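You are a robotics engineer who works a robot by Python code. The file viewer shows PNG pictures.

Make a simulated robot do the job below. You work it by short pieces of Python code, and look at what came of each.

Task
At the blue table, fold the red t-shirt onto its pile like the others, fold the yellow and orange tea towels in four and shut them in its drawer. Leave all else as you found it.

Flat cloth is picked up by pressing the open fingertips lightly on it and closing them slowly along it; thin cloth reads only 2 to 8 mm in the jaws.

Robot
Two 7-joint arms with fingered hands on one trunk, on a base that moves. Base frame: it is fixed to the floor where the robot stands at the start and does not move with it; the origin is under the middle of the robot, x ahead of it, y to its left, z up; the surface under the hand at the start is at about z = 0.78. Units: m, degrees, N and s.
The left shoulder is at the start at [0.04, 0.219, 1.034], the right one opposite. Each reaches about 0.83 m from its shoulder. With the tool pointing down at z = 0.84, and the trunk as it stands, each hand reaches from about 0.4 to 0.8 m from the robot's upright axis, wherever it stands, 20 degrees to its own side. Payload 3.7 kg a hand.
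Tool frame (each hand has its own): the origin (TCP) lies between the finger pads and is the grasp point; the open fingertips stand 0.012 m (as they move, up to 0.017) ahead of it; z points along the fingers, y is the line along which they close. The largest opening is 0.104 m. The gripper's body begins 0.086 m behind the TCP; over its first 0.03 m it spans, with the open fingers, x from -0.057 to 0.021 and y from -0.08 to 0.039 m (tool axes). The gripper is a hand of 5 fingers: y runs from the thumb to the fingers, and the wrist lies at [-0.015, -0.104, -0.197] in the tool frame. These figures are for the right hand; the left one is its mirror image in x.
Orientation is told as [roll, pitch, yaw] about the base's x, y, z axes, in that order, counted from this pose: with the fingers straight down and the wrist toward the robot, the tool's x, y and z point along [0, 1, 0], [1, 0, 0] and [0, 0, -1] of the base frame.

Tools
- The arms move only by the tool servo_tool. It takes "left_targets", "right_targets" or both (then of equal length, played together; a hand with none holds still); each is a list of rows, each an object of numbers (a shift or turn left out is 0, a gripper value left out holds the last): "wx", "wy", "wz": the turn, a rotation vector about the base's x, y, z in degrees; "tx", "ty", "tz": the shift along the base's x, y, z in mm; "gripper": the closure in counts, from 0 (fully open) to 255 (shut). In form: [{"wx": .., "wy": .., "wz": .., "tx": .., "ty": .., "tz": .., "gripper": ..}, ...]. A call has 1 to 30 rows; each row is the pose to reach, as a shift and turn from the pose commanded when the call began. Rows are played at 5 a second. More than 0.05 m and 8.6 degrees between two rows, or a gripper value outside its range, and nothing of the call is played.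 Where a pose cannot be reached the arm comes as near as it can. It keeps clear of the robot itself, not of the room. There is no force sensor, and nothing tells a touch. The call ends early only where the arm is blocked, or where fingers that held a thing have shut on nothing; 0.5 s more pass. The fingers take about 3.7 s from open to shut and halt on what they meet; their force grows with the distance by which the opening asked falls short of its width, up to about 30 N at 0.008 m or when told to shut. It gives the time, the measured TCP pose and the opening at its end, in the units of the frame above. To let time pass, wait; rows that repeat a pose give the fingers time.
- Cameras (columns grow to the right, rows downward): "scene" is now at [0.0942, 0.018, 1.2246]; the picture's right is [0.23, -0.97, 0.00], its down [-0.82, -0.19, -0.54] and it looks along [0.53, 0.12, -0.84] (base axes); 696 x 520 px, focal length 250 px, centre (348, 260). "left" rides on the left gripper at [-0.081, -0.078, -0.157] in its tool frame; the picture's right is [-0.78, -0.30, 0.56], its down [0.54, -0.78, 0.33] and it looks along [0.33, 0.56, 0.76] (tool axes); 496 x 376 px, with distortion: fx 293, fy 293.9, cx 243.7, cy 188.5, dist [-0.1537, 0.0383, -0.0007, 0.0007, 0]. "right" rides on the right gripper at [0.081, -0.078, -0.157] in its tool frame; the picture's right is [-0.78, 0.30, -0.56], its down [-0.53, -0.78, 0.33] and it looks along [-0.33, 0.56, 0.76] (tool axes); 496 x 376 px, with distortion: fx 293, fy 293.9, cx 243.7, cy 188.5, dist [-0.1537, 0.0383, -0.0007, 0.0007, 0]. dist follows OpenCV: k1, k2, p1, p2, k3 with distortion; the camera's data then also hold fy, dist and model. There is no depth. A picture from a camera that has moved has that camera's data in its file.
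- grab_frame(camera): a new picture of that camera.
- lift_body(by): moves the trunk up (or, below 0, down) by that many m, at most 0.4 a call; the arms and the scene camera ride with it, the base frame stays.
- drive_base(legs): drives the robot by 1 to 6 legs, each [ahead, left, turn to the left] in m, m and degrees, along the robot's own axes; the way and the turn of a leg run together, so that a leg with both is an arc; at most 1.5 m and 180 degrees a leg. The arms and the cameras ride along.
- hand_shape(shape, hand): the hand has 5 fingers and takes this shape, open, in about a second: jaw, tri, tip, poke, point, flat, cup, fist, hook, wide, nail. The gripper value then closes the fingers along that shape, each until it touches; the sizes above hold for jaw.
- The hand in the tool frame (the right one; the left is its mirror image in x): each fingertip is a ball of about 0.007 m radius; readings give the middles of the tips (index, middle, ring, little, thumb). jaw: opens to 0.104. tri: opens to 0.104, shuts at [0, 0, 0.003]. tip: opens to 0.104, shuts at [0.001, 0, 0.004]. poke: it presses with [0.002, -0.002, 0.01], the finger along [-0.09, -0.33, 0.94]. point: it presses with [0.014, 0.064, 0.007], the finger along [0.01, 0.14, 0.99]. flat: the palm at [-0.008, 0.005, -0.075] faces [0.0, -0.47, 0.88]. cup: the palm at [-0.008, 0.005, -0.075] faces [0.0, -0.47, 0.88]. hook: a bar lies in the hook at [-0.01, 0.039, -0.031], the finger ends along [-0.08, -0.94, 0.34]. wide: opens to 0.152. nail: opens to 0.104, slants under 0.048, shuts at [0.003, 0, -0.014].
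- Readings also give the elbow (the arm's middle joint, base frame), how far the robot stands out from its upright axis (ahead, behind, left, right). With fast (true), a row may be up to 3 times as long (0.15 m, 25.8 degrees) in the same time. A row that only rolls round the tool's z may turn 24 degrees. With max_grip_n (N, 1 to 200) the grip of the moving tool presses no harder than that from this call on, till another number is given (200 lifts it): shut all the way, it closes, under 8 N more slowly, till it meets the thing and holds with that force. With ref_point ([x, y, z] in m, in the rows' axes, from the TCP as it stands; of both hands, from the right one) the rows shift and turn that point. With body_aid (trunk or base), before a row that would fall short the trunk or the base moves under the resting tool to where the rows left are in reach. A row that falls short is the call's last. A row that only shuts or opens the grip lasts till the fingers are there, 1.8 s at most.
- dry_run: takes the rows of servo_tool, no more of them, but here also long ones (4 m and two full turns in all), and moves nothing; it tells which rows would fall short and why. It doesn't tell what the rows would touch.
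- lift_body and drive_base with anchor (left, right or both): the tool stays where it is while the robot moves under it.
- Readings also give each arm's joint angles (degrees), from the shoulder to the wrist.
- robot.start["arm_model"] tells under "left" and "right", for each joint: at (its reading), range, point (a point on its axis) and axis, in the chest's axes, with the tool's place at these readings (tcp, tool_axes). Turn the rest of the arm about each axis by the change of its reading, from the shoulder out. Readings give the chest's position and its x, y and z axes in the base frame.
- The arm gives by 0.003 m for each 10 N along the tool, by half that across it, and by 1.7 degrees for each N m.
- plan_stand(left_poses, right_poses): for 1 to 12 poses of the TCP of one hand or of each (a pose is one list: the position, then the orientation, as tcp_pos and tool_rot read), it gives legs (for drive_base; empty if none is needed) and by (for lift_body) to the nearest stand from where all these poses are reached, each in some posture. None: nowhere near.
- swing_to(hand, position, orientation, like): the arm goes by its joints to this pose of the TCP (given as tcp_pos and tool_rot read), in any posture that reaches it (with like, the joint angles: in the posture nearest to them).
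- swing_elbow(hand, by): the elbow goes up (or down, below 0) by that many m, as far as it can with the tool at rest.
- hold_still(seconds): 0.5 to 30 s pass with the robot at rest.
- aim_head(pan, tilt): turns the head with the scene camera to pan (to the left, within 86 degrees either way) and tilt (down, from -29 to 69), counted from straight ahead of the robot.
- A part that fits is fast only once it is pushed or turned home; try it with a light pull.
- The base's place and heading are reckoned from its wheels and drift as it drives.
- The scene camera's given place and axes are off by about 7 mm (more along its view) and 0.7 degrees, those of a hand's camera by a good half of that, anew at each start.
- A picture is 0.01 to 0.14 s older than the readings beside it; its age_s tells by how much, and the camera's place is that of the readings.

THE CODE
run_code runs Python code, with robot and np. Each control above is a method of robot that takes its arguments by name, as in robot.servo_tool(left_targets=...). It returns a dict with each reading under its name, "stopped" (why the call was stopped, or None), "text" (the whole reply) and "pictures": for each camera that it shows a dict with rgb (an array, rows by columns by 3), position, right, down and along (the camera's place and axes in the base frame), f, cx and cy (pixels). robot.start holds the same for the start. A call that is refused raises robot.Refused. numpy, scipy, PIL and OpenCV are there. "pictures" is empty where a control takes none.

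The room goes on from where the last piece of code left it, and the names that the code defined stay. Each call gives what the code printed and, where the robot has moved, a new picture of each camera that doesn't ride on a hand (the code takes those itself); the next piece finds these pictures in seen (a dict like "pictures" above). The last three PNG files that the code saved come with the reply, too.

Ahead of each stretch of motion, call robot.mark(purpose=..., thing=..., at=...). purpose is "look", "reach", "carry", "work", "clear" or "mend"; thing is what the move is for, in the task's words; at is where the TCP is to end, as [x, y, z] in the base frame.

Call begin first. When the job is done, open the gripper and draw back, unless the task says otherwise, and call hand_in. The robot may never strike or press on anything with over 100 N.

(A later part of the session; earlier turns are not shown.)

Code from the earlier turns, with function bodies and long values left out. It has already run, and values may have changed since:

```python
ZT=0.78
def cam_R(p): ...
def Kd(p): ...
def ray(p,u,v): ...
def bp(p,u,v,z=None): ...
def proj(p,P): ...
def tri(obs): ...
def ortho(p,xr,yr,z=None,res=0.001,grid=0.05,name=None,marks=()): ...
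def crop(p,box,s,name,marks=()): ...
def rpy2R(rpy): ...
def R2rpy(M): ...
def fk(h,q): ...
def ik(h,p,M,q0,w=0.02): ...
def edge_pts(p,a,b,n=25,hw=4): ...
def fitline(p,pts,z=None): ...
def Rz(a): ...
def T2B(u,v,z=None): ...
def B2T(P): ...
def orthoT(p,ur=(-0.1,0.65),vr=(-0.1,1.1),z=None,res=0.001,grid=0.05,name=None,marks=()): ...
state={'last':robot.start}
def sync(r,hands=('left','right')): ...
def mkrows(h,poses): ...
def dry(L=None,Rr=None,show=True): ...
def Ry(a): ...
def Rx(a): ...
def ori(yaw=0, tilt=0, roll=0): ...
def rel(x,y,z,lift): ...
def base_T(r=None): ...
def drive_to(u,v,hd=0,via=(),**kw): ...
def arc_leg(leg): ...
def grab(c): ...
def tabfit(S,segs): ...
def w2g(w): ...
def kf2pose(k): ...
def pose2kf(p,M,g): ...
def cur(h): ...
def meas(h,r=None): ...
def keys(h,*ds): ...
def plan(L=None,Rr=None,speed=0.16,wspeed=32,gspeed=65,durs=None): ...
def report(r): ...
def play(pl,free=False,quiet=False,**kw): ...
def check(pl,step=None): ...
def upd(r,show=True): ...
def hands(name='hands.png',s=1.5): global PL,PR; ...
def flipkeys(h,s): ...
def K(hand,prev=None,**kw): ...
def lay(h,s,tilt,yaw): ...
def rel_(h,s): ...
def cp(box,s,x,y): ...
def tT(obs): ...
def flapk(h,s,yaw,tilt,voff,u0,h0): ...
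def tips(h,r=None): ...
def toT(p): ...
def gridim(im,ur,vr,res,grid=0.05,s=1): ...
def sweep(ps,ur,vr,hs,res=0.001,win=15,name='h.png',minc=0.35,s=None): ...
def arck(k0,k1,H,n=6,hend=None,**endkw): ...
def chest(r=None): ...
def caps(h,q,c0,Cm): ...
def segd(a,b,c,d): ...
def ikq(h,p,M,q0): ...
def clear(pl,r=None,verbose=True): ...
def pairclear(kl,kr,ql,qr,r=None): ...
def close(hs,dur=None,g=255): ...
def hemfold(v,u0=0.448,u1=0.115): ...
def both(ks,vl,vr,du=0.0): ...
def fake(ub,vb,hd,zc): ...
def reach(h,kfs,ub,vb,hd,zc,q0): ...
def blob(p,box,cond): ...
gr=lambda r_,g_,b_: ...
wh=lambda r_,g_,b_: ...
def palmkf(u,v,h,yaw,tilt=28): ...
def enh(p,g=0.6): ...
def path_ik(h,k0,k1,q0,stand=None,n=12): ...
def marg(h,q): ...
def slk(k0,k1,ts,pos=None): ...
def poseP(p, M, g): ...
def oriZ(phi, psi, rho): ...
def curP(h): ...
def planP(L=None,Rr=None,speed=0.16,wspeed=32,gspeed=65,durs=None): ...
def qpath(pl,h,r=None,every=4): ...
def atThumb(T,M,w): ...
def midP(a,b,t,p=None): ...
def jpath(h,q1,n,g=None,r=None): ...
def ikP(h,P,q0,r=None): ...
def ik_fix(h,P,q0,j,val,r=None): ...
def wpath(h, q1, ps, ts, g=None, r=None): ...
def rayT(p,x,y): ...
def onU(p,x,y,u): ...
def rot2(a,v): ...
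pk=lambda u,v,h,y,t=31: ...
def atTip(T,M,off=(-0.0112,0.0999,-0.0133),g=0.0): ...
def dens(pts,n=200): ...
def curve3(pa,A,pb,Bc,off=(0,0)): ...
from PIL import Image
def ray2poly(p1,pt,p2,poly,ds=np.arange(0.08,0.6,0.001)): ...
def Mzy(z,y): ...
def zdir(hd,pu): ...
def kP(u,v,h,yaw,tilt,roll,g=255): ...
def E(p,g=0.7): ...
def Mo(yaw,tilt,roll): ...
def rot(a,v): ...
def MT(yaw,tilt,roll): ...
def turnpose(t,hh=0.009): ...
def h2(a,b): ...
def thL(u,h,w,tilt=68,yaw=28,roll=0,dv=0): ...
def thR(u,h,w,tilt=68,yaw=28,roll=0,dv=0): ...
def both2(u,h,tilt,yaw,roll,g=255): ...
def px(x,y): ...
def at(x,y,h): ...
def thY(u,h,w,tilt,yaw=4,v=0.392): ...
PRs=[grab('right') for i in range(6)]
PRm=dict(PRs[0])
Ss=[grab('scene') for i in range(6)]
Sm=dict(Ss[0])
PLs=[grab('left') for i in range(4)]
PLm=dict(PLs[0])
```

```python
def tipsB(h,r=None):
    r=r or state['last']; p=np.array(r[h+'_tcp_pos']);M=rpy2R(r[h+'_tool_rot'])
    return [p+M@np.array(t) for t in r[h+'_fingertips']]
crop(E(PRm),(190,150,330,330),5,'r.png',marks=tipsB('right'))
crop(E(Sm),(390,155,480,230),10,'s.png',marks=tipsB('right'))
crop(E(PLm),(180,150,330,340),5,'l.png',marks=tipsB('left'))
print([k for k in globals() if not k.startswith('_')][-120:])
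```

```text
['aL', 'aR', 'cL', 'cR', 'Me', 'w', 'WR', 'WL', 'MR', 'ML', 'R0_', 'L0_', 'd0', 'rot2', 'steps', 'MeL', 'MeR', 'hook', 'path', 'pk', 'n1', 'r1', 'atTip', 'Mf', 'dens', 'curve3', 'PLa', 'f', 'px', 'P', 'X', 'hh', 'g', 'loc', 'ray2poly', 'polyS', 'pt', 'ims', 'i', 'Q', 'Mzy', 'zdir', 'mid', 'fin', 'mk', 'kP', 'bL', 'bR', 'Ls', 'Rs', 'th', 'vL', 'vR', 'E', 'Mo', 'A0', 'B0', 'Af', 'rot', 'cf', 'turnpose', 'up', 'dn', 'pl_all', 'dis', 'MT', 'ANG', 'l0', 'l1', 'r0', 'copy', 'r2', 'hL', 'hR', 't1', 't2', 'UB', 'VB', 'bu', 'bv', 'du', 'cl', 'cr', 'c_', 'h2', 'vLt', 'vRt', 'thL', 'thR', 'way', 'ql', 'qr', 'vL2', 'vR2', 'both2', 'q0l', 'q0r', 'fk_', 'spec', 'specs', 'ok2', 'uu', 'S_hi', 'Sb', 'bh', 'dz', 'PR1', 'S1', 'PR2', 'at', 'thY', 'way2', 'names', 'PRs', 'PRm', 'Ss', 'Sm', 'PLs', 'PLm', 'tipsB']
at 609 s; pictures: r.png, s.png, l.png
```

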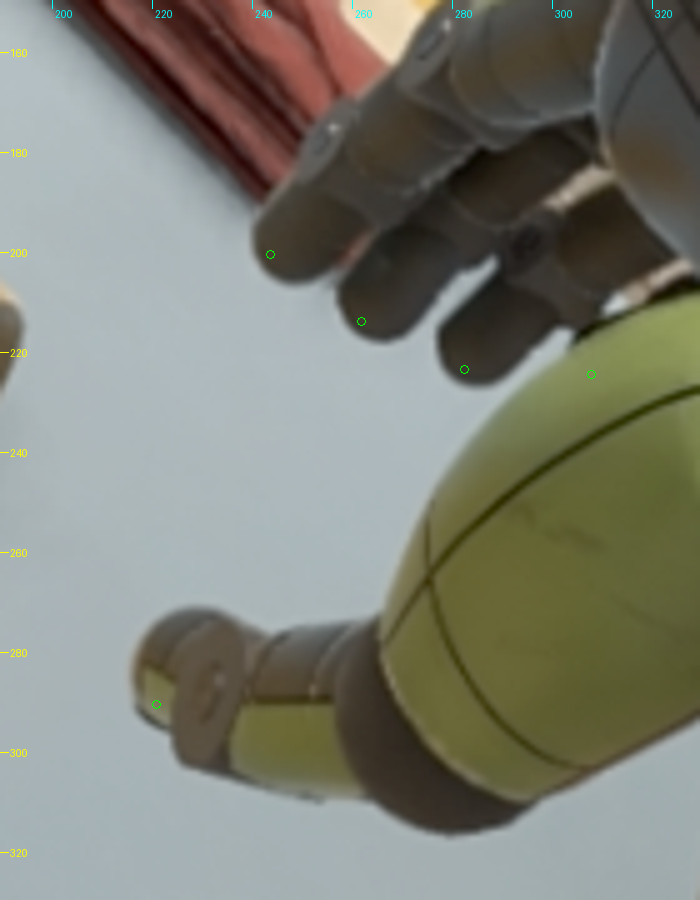

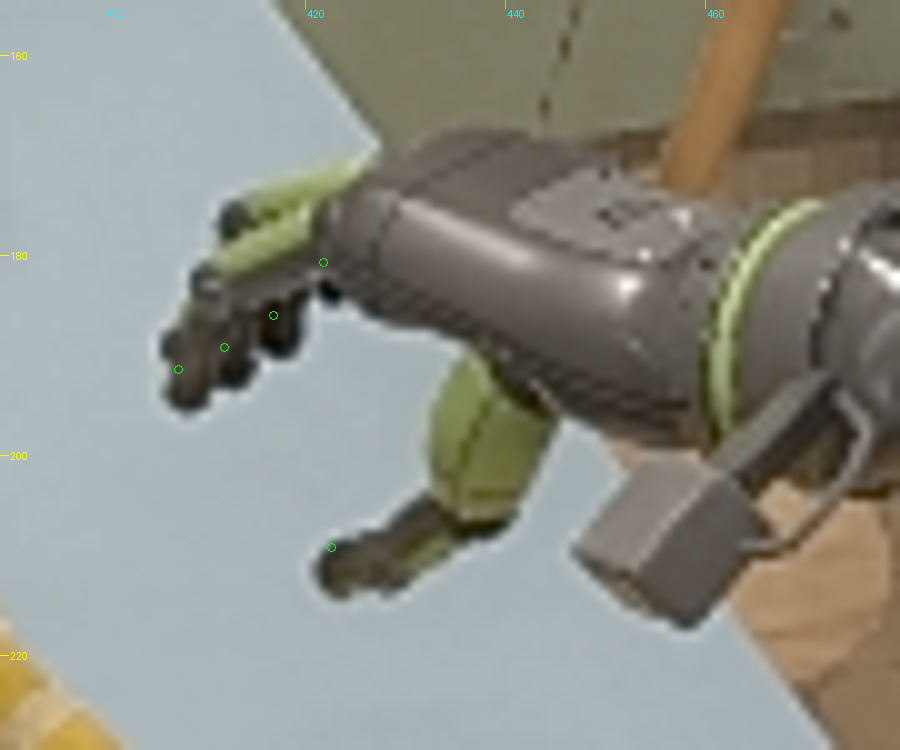

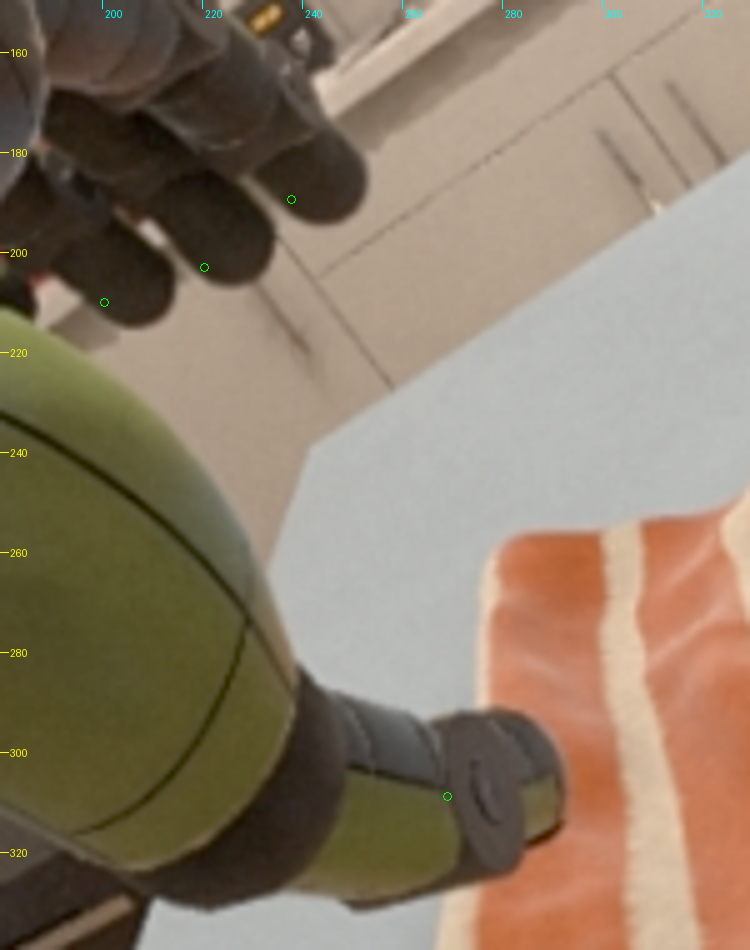

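```python
from scipy.optimize import least_squares
OBS={'right':(PRm,[(249,197),(266,209),(285.5,218),(228.5,283)]),'left':(PLm,[(244,185.5),(226,198),(206,206.5),(281,304)])}
COFF={}
for h,(p,o) in OBS.items():
    T=np.array(tipsB(h))[[0,1,2,4]]
    def res(x):
        q=dict(p); q['position']=np.array(p['position'])+cam_R(p).T@np.r_[x,0]
        return (proj(q,T)-np.array(o)).ravel()
    s=least_squares(res,[0,0]); COFF[h]=np.r_[s.x,0]; print(h,s.x.round(4),s.fun.round(1))
def gm(c,n=4):
    ps=[grab(c) for i in range(n)]; p=dict(ps[0]); p['rgb']=np.mean([x['rgb'].astype(float) for x in ps],0).round().astype(np.uint8)
    if c in COFF: p['position']=np.array(p['position'])+cam_R(p).T@COFF[c]
    return p
PRc=gm('right')
print('edge in right arm frame',B2T(bp(PRc,113,352)), 'top NR',B2T(bp(PRc,118.7,340.3,ZT+0.01)),'low NR',B2T(bp(PRc,131.5,319,ZT+0.008)))
a=np.radians(19)
Ec=np.array([0.0175-0.11*np.sin(a),0.222+0.11*np.cos(a)]); print('edge centre',Ec)
P0=Ec+0.075*np.array([np.cos(a),np.sin(a)]); P1=np.array([Ec[0]+0.003+0.075,0.415]); print(P0,P1)
g4=w2g(0.04)
ks=keys('right',dict(u=P0[0],v=P0[1]-0.004,h=0.06,yaw=35,tilt=4,roll=0,g=g4),dict(v=P0[1],h=0.0117,tilt=1.5))
pl=plan(Rr=ks,speed=[0.16,0.07]); check(pl); clear(pl); qpath(pl,'right')
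```

```text
right [-0.0036  0.0037] [-0.4 -1.9  0.8 -0.2  1.8  0.4 -1.8  1.5]
left [-0.0052  0.003 ] [ 1.  -0.2  1.4  0.9  1.3 -0.4 -3.  -0.2]
edge in right arm frame [0.01634931 0.22138747 0.78      ] top NR [0.02137024 0.22517752 0.79      ] low NR [0.04354625 0.23016013 0.788     ]
edge centre [-0.0183125   0.32600704]
[0.0526014  0.35042465] [0.0596875 0.415    ]
9 rows (step 1 ): ['every row is in reach']
arm-arm (np.float64(0.318), (0, 'Lupper', 'Rupper')) table (np.float64(0.052), (8, 'Rpalm')) ikerr 0.0003
right 3 [ 40.  32. -28.  85.  53. -66. -12.] 0.0 [-0.31  0.15  0.96]
right 7 [ 40.  28. -33.  78.  50. -64. -14.] 0.0002 [-0.3   0.18  0.95]
right 8 [ 40.  27. -33.  77.  50. -63. -15.] 0.0001 [-0.3   0.18  0.95]
at 609 s; pictures: scene
```

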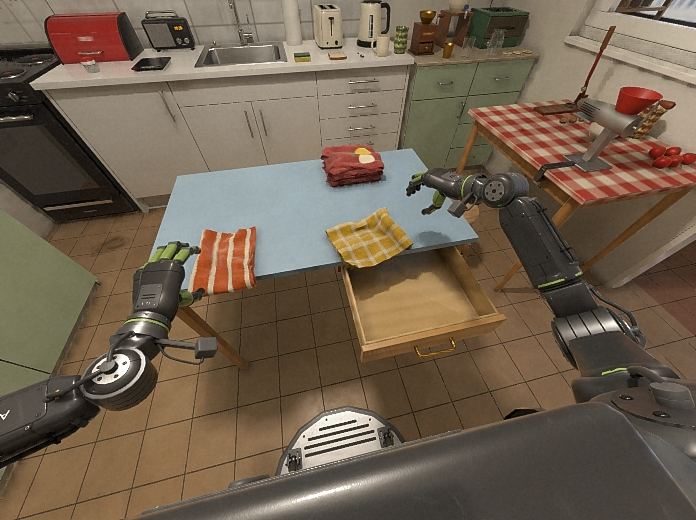

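```python
ks=keys('right',dict(u=P0[0]+0.003,v=P0[1]-0.004,h=0.06,yaw=35,tilt=4,roll=0,g=g4),dict(v=P0[1],h=0.0117,tilt=1.5))
robot.mark(purpose='mend',thing='yellow tea towel',at=list(T2B(P1[0]+0.003,P1[1],ZT+0.0117)))
pl=plan(Rr=ks,speed=[0.16,0.07])
r=play(pl)
print(tips('right').round(4))
if not state['bad']:
    ks=keys('right',dict(u=P1[0]+0.003,v=P1[1],yaw=16))
    pl=plan(Rr=ks,speed=0.05,wspeed=14)
    if check(pl): r=play(pl)
S=gm('scene'); PR=gm('right')
orthoT(E(S),(-0.15,0.3),(0.15,0.65),ZT+0.004,0.0006,name='o.png'); crop(E(PR),(0,0,496,376),2,'r.png')
```

```text
["right joints allow a turn about the tool's z of: [140.0, -60.0]"]
t=611.2 stopped=None
 left: uvh=[-0.0838  0.7637  0.1602] ytr=[-5.5 48.   0.1] w=0.0696 err_mm=[-0.2  0.7 -0.5] elbow=[-0.42  1.05  1.08] q=[ 41  73 -79 137 -38 -61 103]
 right: uvh=[0.0567 0.3506 0.0154] ytr=[35.   1.7 -0.1] w=0.0409 err_mm=[1.1 0.1 3.7] elbow=[-0.3   0.18  0.95] q=[ 40  27 -33  76  50 -63 -15]
[[0.0747 0.3707 0.0124]
 [0.0858 0.3568 0.0126]
 [0.0947 0.343  0.0164]
 [0.1034 0.3323 0.0276]
 [0.0341 0.3344 0.0122]]
7 rows (step 1 ): ['every row is in reach']
["right joints allow a turn about the tool's z of: [110.0, -80.0]"]
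t=613.1 stopped=None
 left: uvh=[-0.0834  0.7636  0.1602] ytr=[-5.5 48.   0.1] w=0.0696 err_mm=[ 0.1  0.5 -0.5] elbow=[-0.42  1.05  1.08] q=[ 41  73 -79 137 -38 -61 103]
 right: uvh=[0.0644 0.4144 0.0151] ytr=[16.2  1.2 -0.2] w=0.0397 err_mm=[ 1.7 -0.6  3.4] elbow=[-0.29  0.24  0.93] q=[ 40  17 -35  79  25 -67  15]
at 613 s; pictures: scene, o.png, r.png
```

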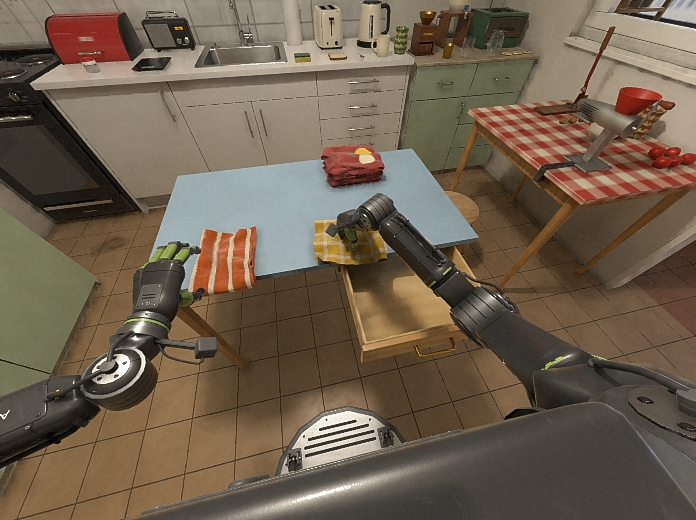

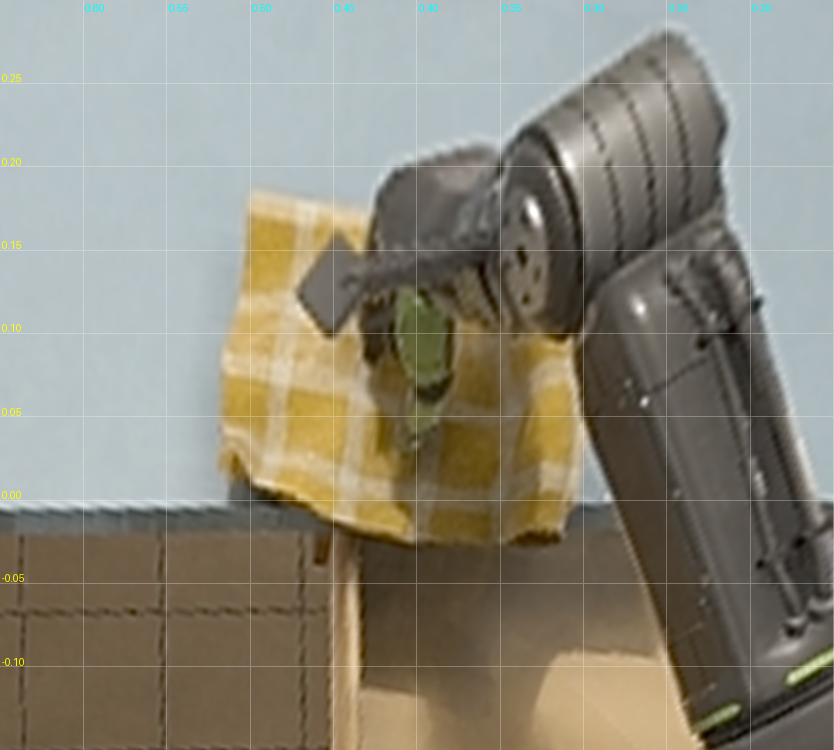

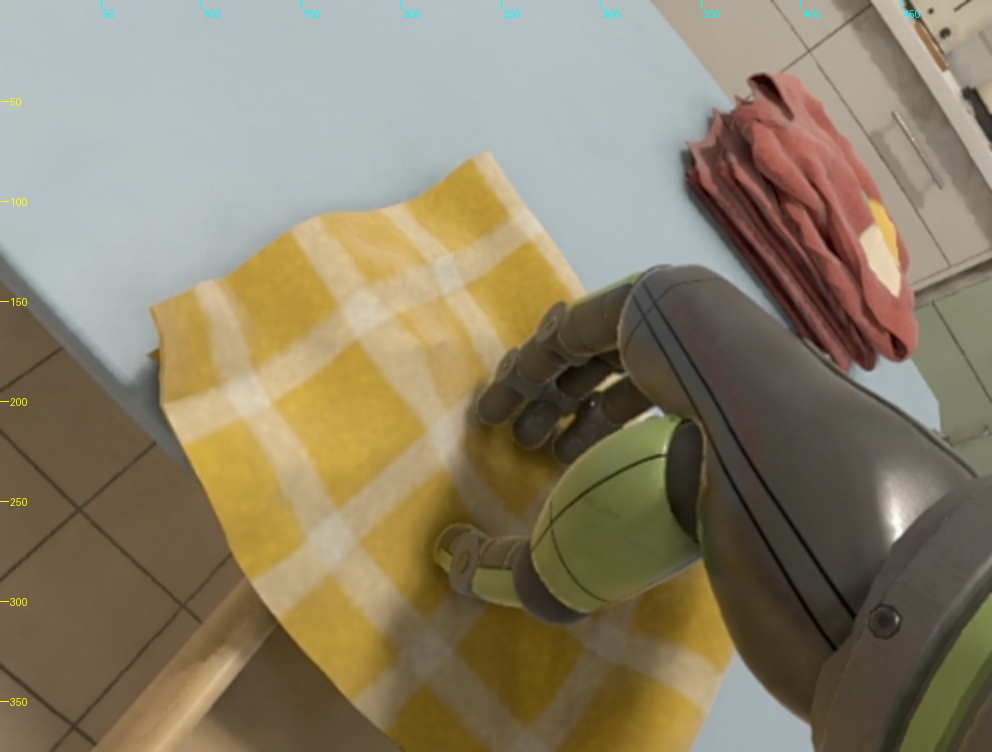

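```python
PR=gm('right',6); S=gm('scene',8); PL=gm('left',4)
crop(E(PR,0.6),(30,110,170,290),6,'r.png')
crop(E(S,0.6),(305,210,395,280),12,'s.png')
crop(E(PL),(0,0,496,376),2,'l.png')
```

```text
at 613 s; pictures: r.png, s.png, l.png
```

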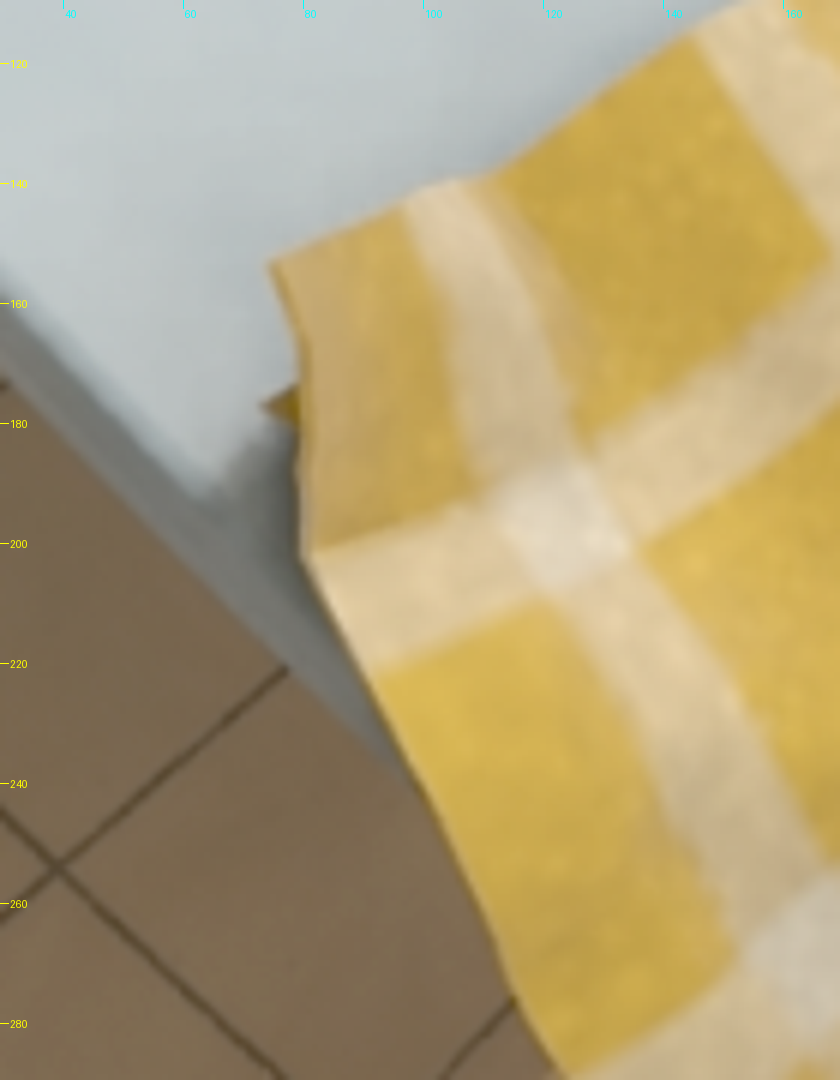

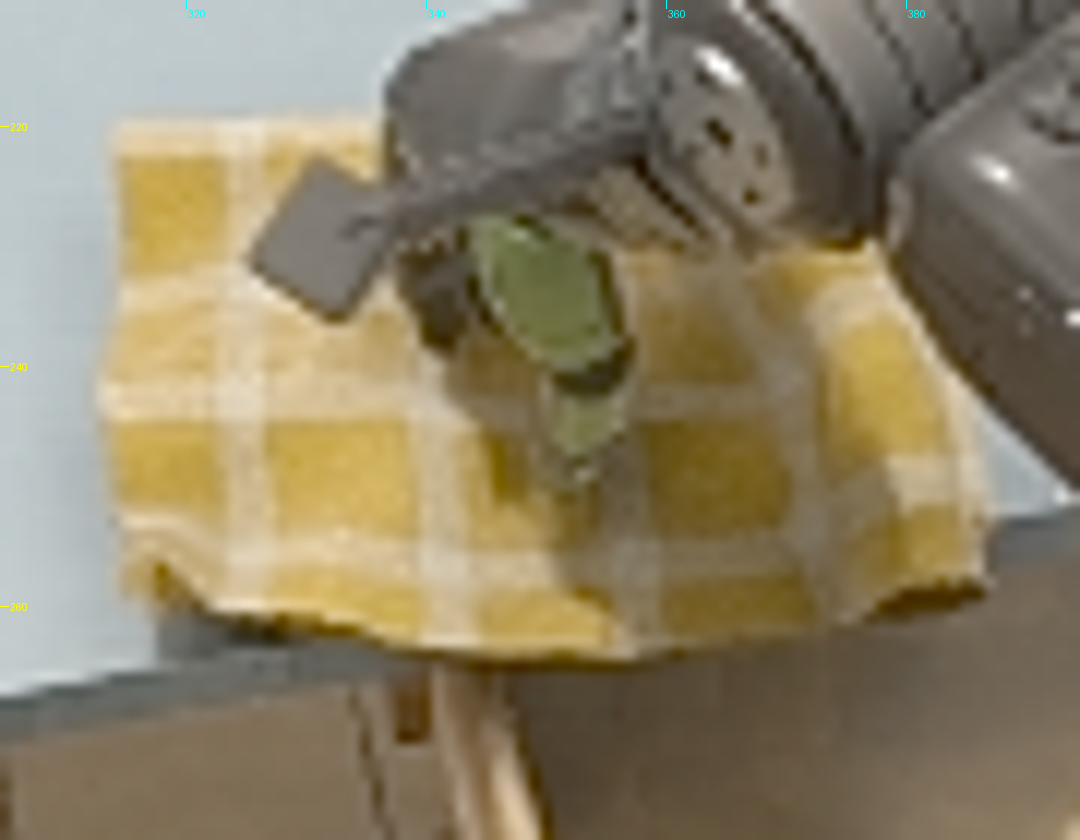

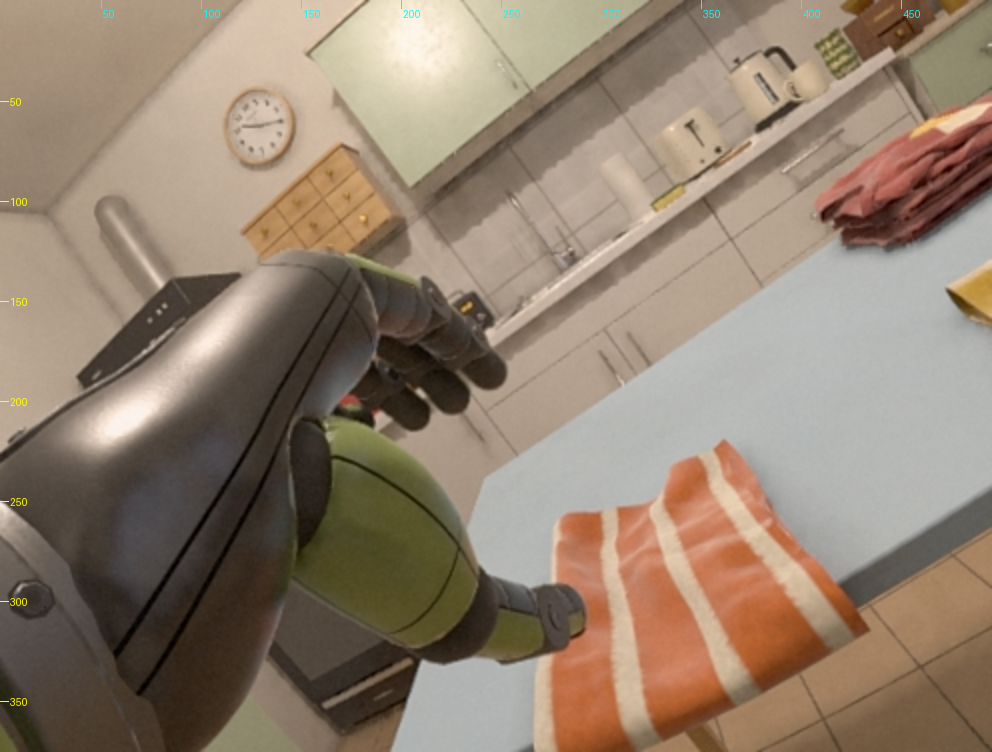

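```python
print('edge R frame',[B2T(bp(PR,x,y)).round(4) for x,y in [(30,153),(62,191)]])
for nm,s_,r_ in [('top NL',(315.5,256),(74.5,153)),('edge stripe1',(324.5,260.3),(85,211)),('edge stripe2',(342.3,263.8),(131,299)),('x11',(325,256.3),(122,199)),('x12',(341.3,256),(166,272)),('x21',(324.5,242.5),(181,155)),('x22',(340,242.8),(224,219)),('spineL',(314,220),(242,77)),('low NL',(317,259.5),(73,177))]:
    print(nm,tT([(S,*s_),(PR,*r_)]))
print('low NL on table',B2T(bp(PR,73,177,ZT+0.003)),B2T(bp(PR,73,177,ZT+0.01)))
orthoT(E(PR),(-0.1,0.25),(0.25,0.58),ZT+0.006,0.0004,name='o.png')
```

```text
edge R frame [array([0.0083, 0.5371, 0.78  ]), array([0.0071, 0.5099, 0.78  ])]
top NL (array([0.0186, 0.5163, 0.0195]), array([0.0011, 0.0011]))
edge stripe1 (array([0.0064, 0.4924, 0.0074]), array([0.0002, 0.0002]))
edge stripe2 (array([-0.0067,  0.4419, -0.006 ]), array([0.0007, 0.0007]))
x11 (array([ 0.0328,  0.4869, -0.0081]), array([0.0008, 0.0008]))
x12 (array([0.015 , 0.4396, 0.0041]), array([0.0016, 0.0016]))
x21 (array([0.0802, 0.4819, 0.0022]), array([0.0009, 0.0009]))
x22 (array([0.0679, 0.4331, 0.0043]), array([0.0022, 0.0022]))
spineL (array([0.1693, 0.5001, 0.0186]), array([0.0009, 0.0009]))
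low NL (array([0.0161, 0.5123, 0.0038]), array([0.0007, 0.0007]))
low NL on table [0.01591822 0.51185519 0.783     ] [0.01354296 0.51008762 0.79      ]
at 613 s; pictures: o.png
```

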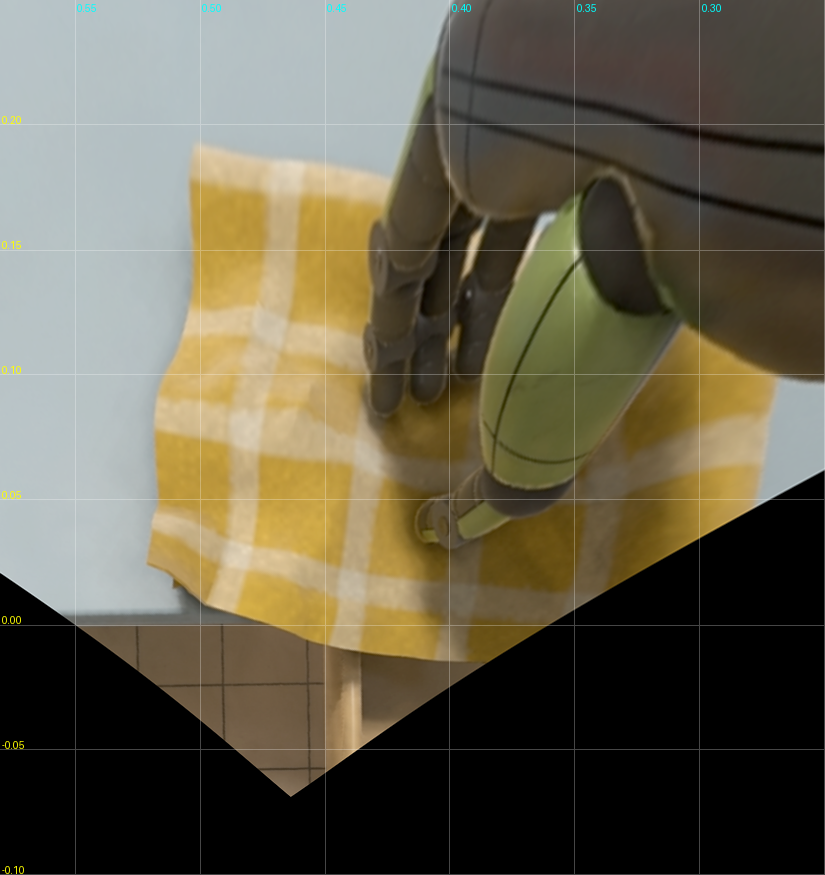

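```python
PLc=gm('left'); print('edge L frame',[B2T(bp(PLc,x,y)).round(4) for x,y in [(420,291),(494,243)]])
eR,eL=0.007,-0.002; vR,vL=0.362,0.462
def thH(h,u,hh,w,tilt=48,back=0.0):
    s=1 if h=='right' else -1; e=eR if h=='right' else eL; v=vR if h=='right' else vL
    return atThumb([e+u,v-s*back,hh],MT(28*s,tilt,0),w)
R1=[kP(0.0574,0.4197,0.0117,20.5,1.5,0,g4),kP(0.05,0.412,0.055,22,10,0,g4),thH('right',-0.06,0.035,0.05,40,0.02),thH('right',-0.05,-0.015,0.05,48,0.015)]
cl=cur('left')
L1=[kP(*cl[:2],cl[2],*cl[3:6],cl[6]),kP(-0.085,0.68,0.135,-12,48,0,w2g(0.062)),thH('left',-0.07,0.035,0.05,48,0.04),thH('left',-0.05,-0.015,0.05,48,0.015)]
plA=planP(L=L1,Rr=R1,speed=[0.03,0.13,0.17,0.11],wspeed=30)
check(plA); clear(plA); qpath(plA,'left'); qpath(plA,'right')
def flap(h,u,hh,th,g=255):
    s=1 if h=='right' else -1; e=eR if h=='right' else eL; v=vR if h=='right' else vL
    return poseP([e+u,v,hh],Ry(th)@MT(28*s,48,0),g)
way=[(-0.004,0.018,0),(0.025,0.07,8),(0.095,0.122,22),(0.17,0.132,34),(0.208,0.122,38),(0.15,0.138,32),(0.10,0.127,23),(0.06,0.095,14),(0.036,0.055,7),(0.027,0.028,4)]
plB={h:plA[h]+[flap(h,*w) for w in way] for h in ('left','right')}
check(plB); clear(plB); qpath(plB,'left',every=3); qpath(plB,'right',every=3)
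```

```text
edge L frame [array([-7.000e-04,  6.882e-01,  7.800e-01]), array([0.0037, 0.604 , 0.78  ])]
14 rows (step 1 ): ['every row is in reach']
arm-arm (np.float64(0.067), (13, 'Lcam', 'Rcam')) table (np.float64(0.052), (0, 'Rpalm')) ikerr 0.0001
left 3 [ 40.  63. -81. 134. -40. -63.  98.] 0.0 [-0.39  1.03  1.04]
left 7 [ 42.  42. -85. 122. -42. -58.  93.] 0.0 [-0.33  0.95  0.97]
left 11 [ 41.  26. -87. 101. -48. -50.  98.] 0.0 [-0.31  0.87  0.94]
left 13 [ 40.  21. -87.  91. -54. -47. 104.] 0.0 [-0.31  0.85  0.93]
right 3 [ 37.  21. -34.  89.  29. -65.  11.] 0.0 [-0.31  0.21  0.93]
right 7 [ 18.  33. -26. 106.  31. -44.  10.] 0.0 [-0.4   0.15  0.91]
right 11 [  2.  42. -24. 107.  35. -10.   4.] 0.0 [-0.47  0.11  0.92]
right 13 [  4.  40. -30.  97.  35.   5.   2.] 0.0 [-0.47  0.12  0.91]
24 rows (step 1 ): ['left hand would fall short: row 19 (row 19: the arm is stretched; short by 0.015 m and 1.0 degrees; another posture of the arm reaches the last pose; with body_aid the robot looks for a place from which the rows are in reach)', 'right hand would fall short: row 19 (row 19: the arm is stretched; short by 0.004 m and 0.0 degrees; another posture of the arm reaches the last pose; with body_aid the robot looks for a place from which the rows are in reach)']
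arm-arm (np.float64(-0.094), (19, 'Lfore', 'Rfore')) table (np.float64(-0.026), (21, 'Lcam')) ikerr 1.1429
left 2 [ 41.  68. -80. 136. -39. -62. 100.] 0.0 [-0.41  1.04  1.06]
left 5 [ 41.  53. -83. 130. -41. -62.  94.] 0.0 [-0.36  0.99  1.  ]
left 8 [ 42.  37. -86. 117. -42. -55.  93.] 0.0 [-0.32  0.93  0.96]
left 11 [ 41.  26. -87. 101. -48. -50.  98.] 0.0 [-0.31  0.87  0.94]
left 14 [ 43.  19. -86.  87. -52. -44. 104.] 0.0 [-0.29  0.84  0.93]
left 17 [  85.    2. -106.   42.   86.  -21.   34.] 0.0 [-0.19  0.74  1.13]
left 20 [ 166.  -23.  -98.    2.   86. -114. -172.] 0.9815 [-0.43  0.61  1.43]
left 23 [  21.    6.  -44.   84.  152.   20. -132.] 0.0003 [-0.38  0.77  0.87]
right 2 [ 38.  20. -35.  85.  29. -66.  11.] 0.0 [-0.3   0.22  0.93]
right 5 [ 31.  25. -31.  96.  29. -58.  11.] 0.0 [-0.34  0.19  0.92]
right 8 [ 12.  37. -24. 109.  32. -35.   8.] 0.0 [-0.43  0.13  0.91]
right 11 [  2.  42. -24. 107.  35. -10.   4.] 0.0 [-0.47  0.11  0.92]
right 14 [ 10.  39. -33.  93.  35.   4.   3.] 0.0 [-0.44  0.12  0.91]
right 17 [ 64.  26. -48.  51.  77. -45. -11.] 0.0003 [-0.23  0.19  1.04]
right 20 [ 170.  -23.  -48.    2.   82. -114. -172.] 0.9825 [-0.47  0.45  1.44]
right 23 [ 170.  -23.  -35.    2.   97.  -94. -172.] 1.1429 [-0.47  0.45  1.44]
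at 613 s; pictures: scene
```

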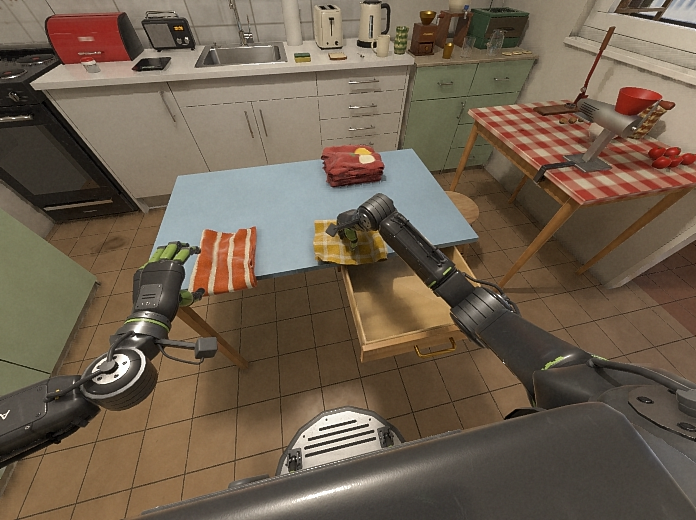

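```python
eL=0.003
L1=[kP(*cl[:2],cl[2],*cl[3:6],cl[6]),kP(-0.085,0.68,0.135,-12,48,0,w2g(0.062)),thH('left',-0.07,0.035,0.05,48,0.04),thH('left',-0.052,-0.013,0.05,48,0.015)]
R1[3]=thH('right',-0.052,-0.013,0.05,48,0.015)
plA=planP(L=L1,Rr=R1,speed=[0.03,0.13,0.17,0.11],wspeed=30)
way=[(-0.004,0.018,0),(0.025,0.07,7),(0.09,0.12,16),(0.15,0.13,21),(0.19,0.122,23),(0.15,0.136,21),(0.10,0.127,17),(0.06,0.095,12),(0.036,0.055,7),(0.027,0.028,4)]
plB={h:plA[h]+[flap(h,*w) for w in way] for h in ('left','right')}
check(plB); clear(plB); qpath(plB,'left',every=1)
```

```text
24 rows (step 1 ): ['every row is in reach']
arm-arm (np.float64(0.055), (14, 'Lcam', 'Rcam')) table (np.float64(0.041), (23, 'Rpalm')) ikerr 0.0003
left 0 [ 41.  73. -79. 136. -38. -61. 103.] 0.0 [-0.42  1.05  1.08]
left 1 [ 41.  72. -79. 136. -38. -61. 102.] 0.0001 [-0.42  1.05  1.07]
left 2 [ 41.  68. -80. 136. -39. -62. 100.] 0.0 [-0.41  1.04  1.06]
left 3 [ 40.  63. -81. 134. -40. -63.  98.] 0.0 [-0.39  1.03  1.04]
left 4 [ 40.  58. -82. 133. -41. -63.  96.] 0.0 [-0.38  1.01  1.02]
left 5 [ 41.  53. -83. 130. -41. -62.  94.] 0.0 [-0.37  1.    1.  ]
left 6 [ 41.  48. -84. 126. -41. -60.  93.] 0.0 [-0.35  0.98  0.99]
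left 7 [ 42.  43. -85. 122. -42. -58.  93.] 0.0 [-0.33  0.95  0.98]
left 8 [ 43.  37. -86. 117. -42. -55.  93.] 0.0 [-0.32  0.93  0.97]
left 9 [ 43.  33. -86. 111. -43. -52.  94.] 0.0 [-0.31  0.91  0.96]
left 10 [ 43.  29. -87. 106. -45. -50.  95.] 0.0 [-0.31  0.89  0.95]
left 11 [ 42.  26. -87. 101. -47. -49.  98.] 0.0 [-0.3   0.88  0.94]
left 12 [ 41.  23. -87.  95. -51. -47. 101.] 0.0 [-0.3   0.86  0.93]
left 13 [ 40.  21. -87.  91. -53. -46. 104.] 0.0 [-0.3   0.85  0.93]
left 14 [ 43.  19. -86.  86. -52. -43. 105.] 0.0 [-0.29  0.84  0.94]
left 15 [ 53.  20. -85.  90. -27. -42.  92.] 0.0 [-0.26  0.84  0.98]
left 16 [ 69.  17. -88.  80.   3. -35.  83.] 0.0001 [-0.21  0.83  1.05]
left 17 [ 78.  10. -95.  60.  25. -23.  75.] 0.0 [-0.19  0.79  1.09]
left 18 [  84.   -1. -116.   38.   59.   -8.   63.] 0.0001 [-0.19  0.73  1.12]
left 19 [ 79.  10. -95.  61.  27. -23.  74.] 0.0 [-0.19  0.79  1.09]
left 20 [ 71.  16. -88.  78.   8. -34.  82.] 0.0 [-0.21  0.82  1.06]
left 21 [ 61.  19. -85.  86. -11. -39.  87.] 0.0002 [-0.23  0.84  1.01]
left 22 [ 51.  19. -83.  86. -29. -38.  93.] 0.0002 [-0.26  0.84  0.97]
left 23 [ 45.  18. -81.  83. -42. -37.  98.] 0.0001 [-0.28  0.83  0.94]
at 613 s; pictures: scene
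```

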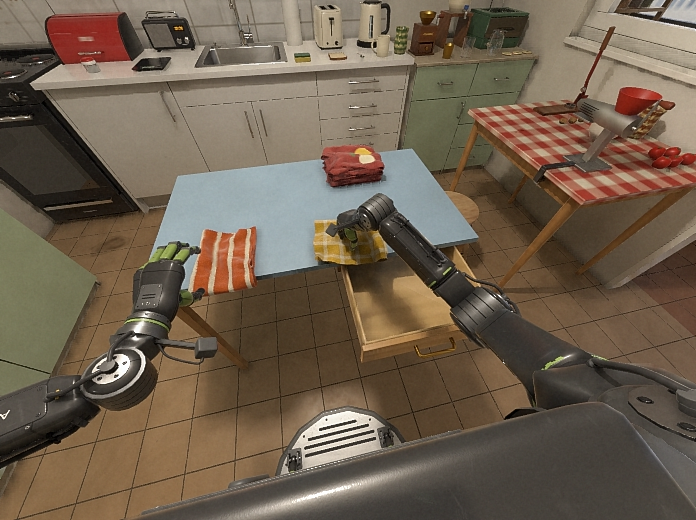

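```python
robot.mark(purpose='mend',thing='yellow tea towel',at=list(R1[-1][0]))
r=play(plA)
S=gm('scene'); PR=gm('right'); PL=gm('left')
im=Image.fromarray(np.hstack([E(PL)['rgb'],E(PR)['rgb']])); im.resize((int(im.width*1.6),int(im.height*1.6)),Image.LANCZOS).save('hands.png')
crop(E(S,0.6),(290,200,420,300),8,'s.png')
print(tips('left').round(3),tips('right').round(3))
```

```text
["left joints allow a turn about the tool's z of: [310.0, -90.0]", "right joints allow a turn about the tool's z of: [40.0, -260.0]"]
t=617.2 stopped=None
 left: uvh=[-0.0315  0.4677  0.0116] ytr=[-27.9  47.7   0.2] w=0.0502 err_mm=[-0.   0.  -0.5] elbow=[-0.3   0.85  0.93] q=[ 40  21 -87  92 -52 -47 103]
 right: uvh=[-0.0257  0.3551  0.0113] ytr=[27.9 48.   0.3] w=0.0487 err_mm=[ 1.7 -1.3 -0.8] elbow=[-0.47  0.12  0.91] q=[  3  41 -30  98  34   5   2]
[[-0.013  0.451  0.032]
 [-0.005  0.466  0.033]
 [ 0.002  0.482  0.036]
 [ 0.002  0.498  0.046]
 [-0.049  0.477 -0.015]] [[-0.008  0.372  0.031]
 [ 0.001  0.357  0.032]
 [ 0.006  0.34   0.035]
 [ 0.007  0.324  0.045]
 [-0.044  0.345 -0.015]]
at 617 s; pictures: scene, hands.png, s.png
```

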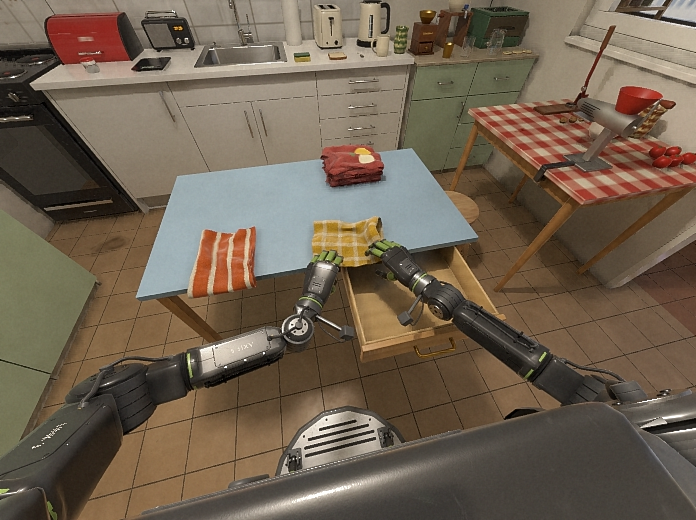

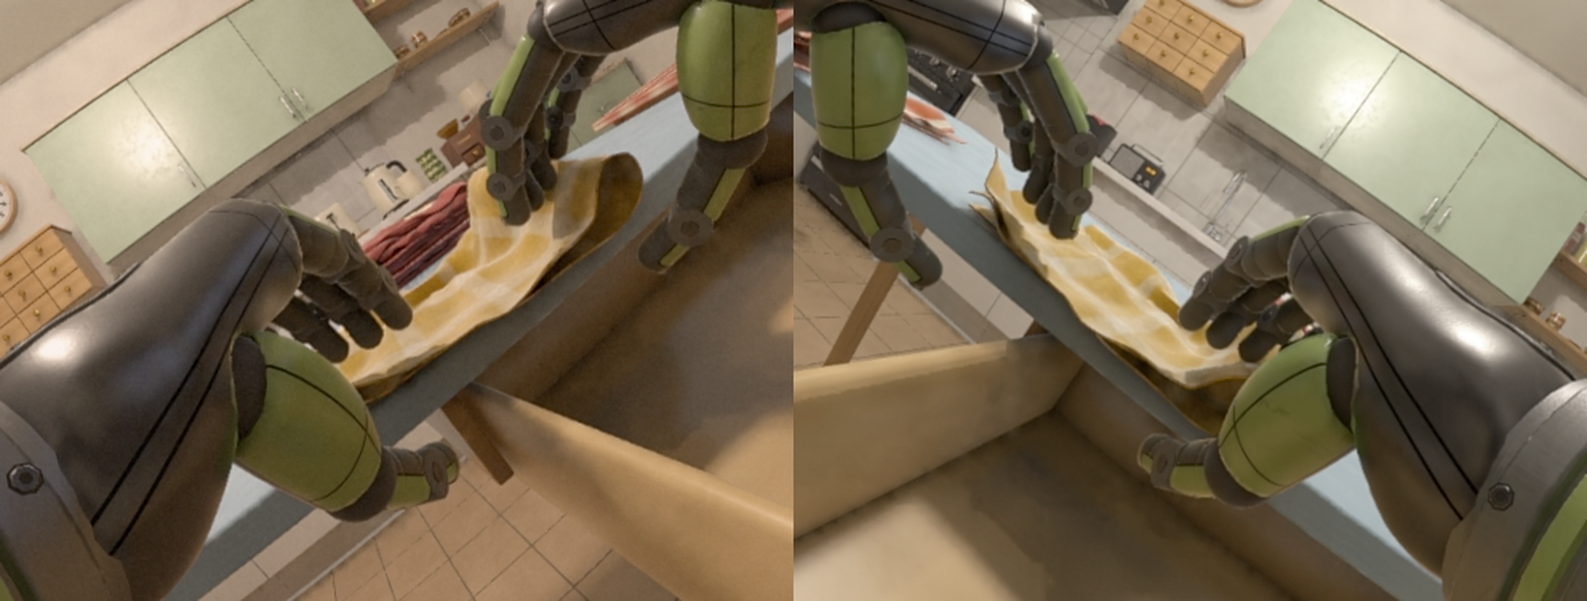

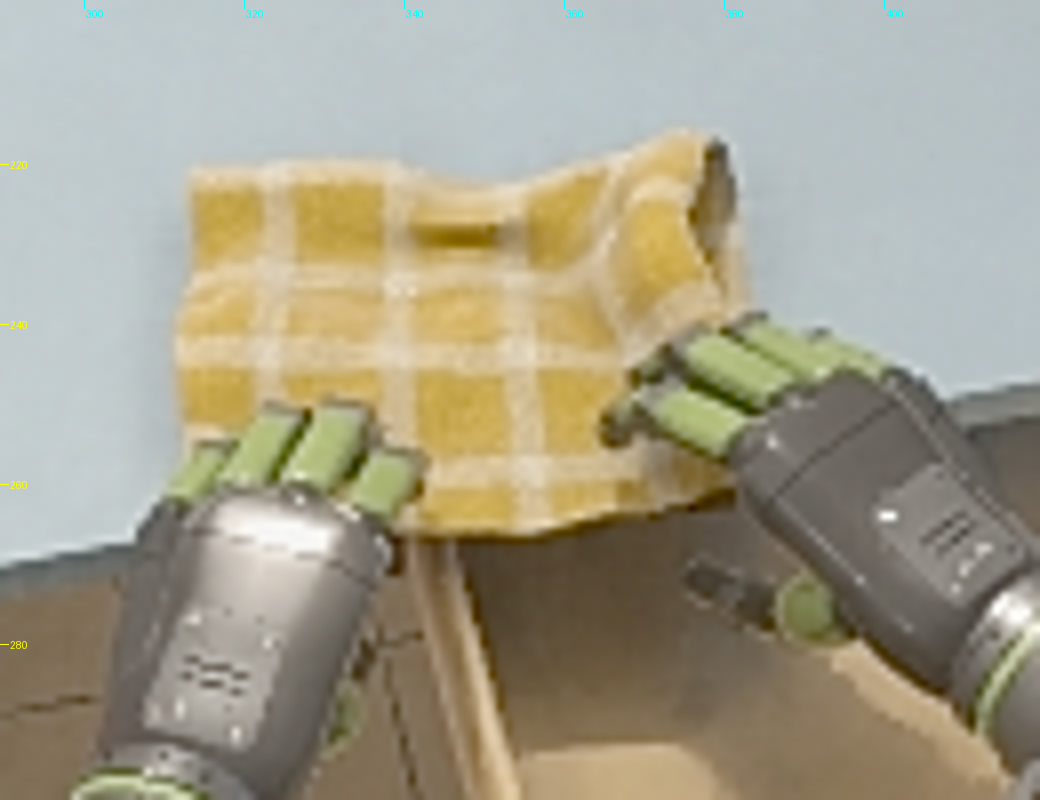

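```python
PR=gm('right',8); PL=gm('left',8)
crop(E(PR,0.5),(100,85,310,290),6,'r.png')
crop(E(PL,0.5),(200,85,420,270),6,'l.png')
```

```text
at 617 s; pictures: r.png, l.png
```

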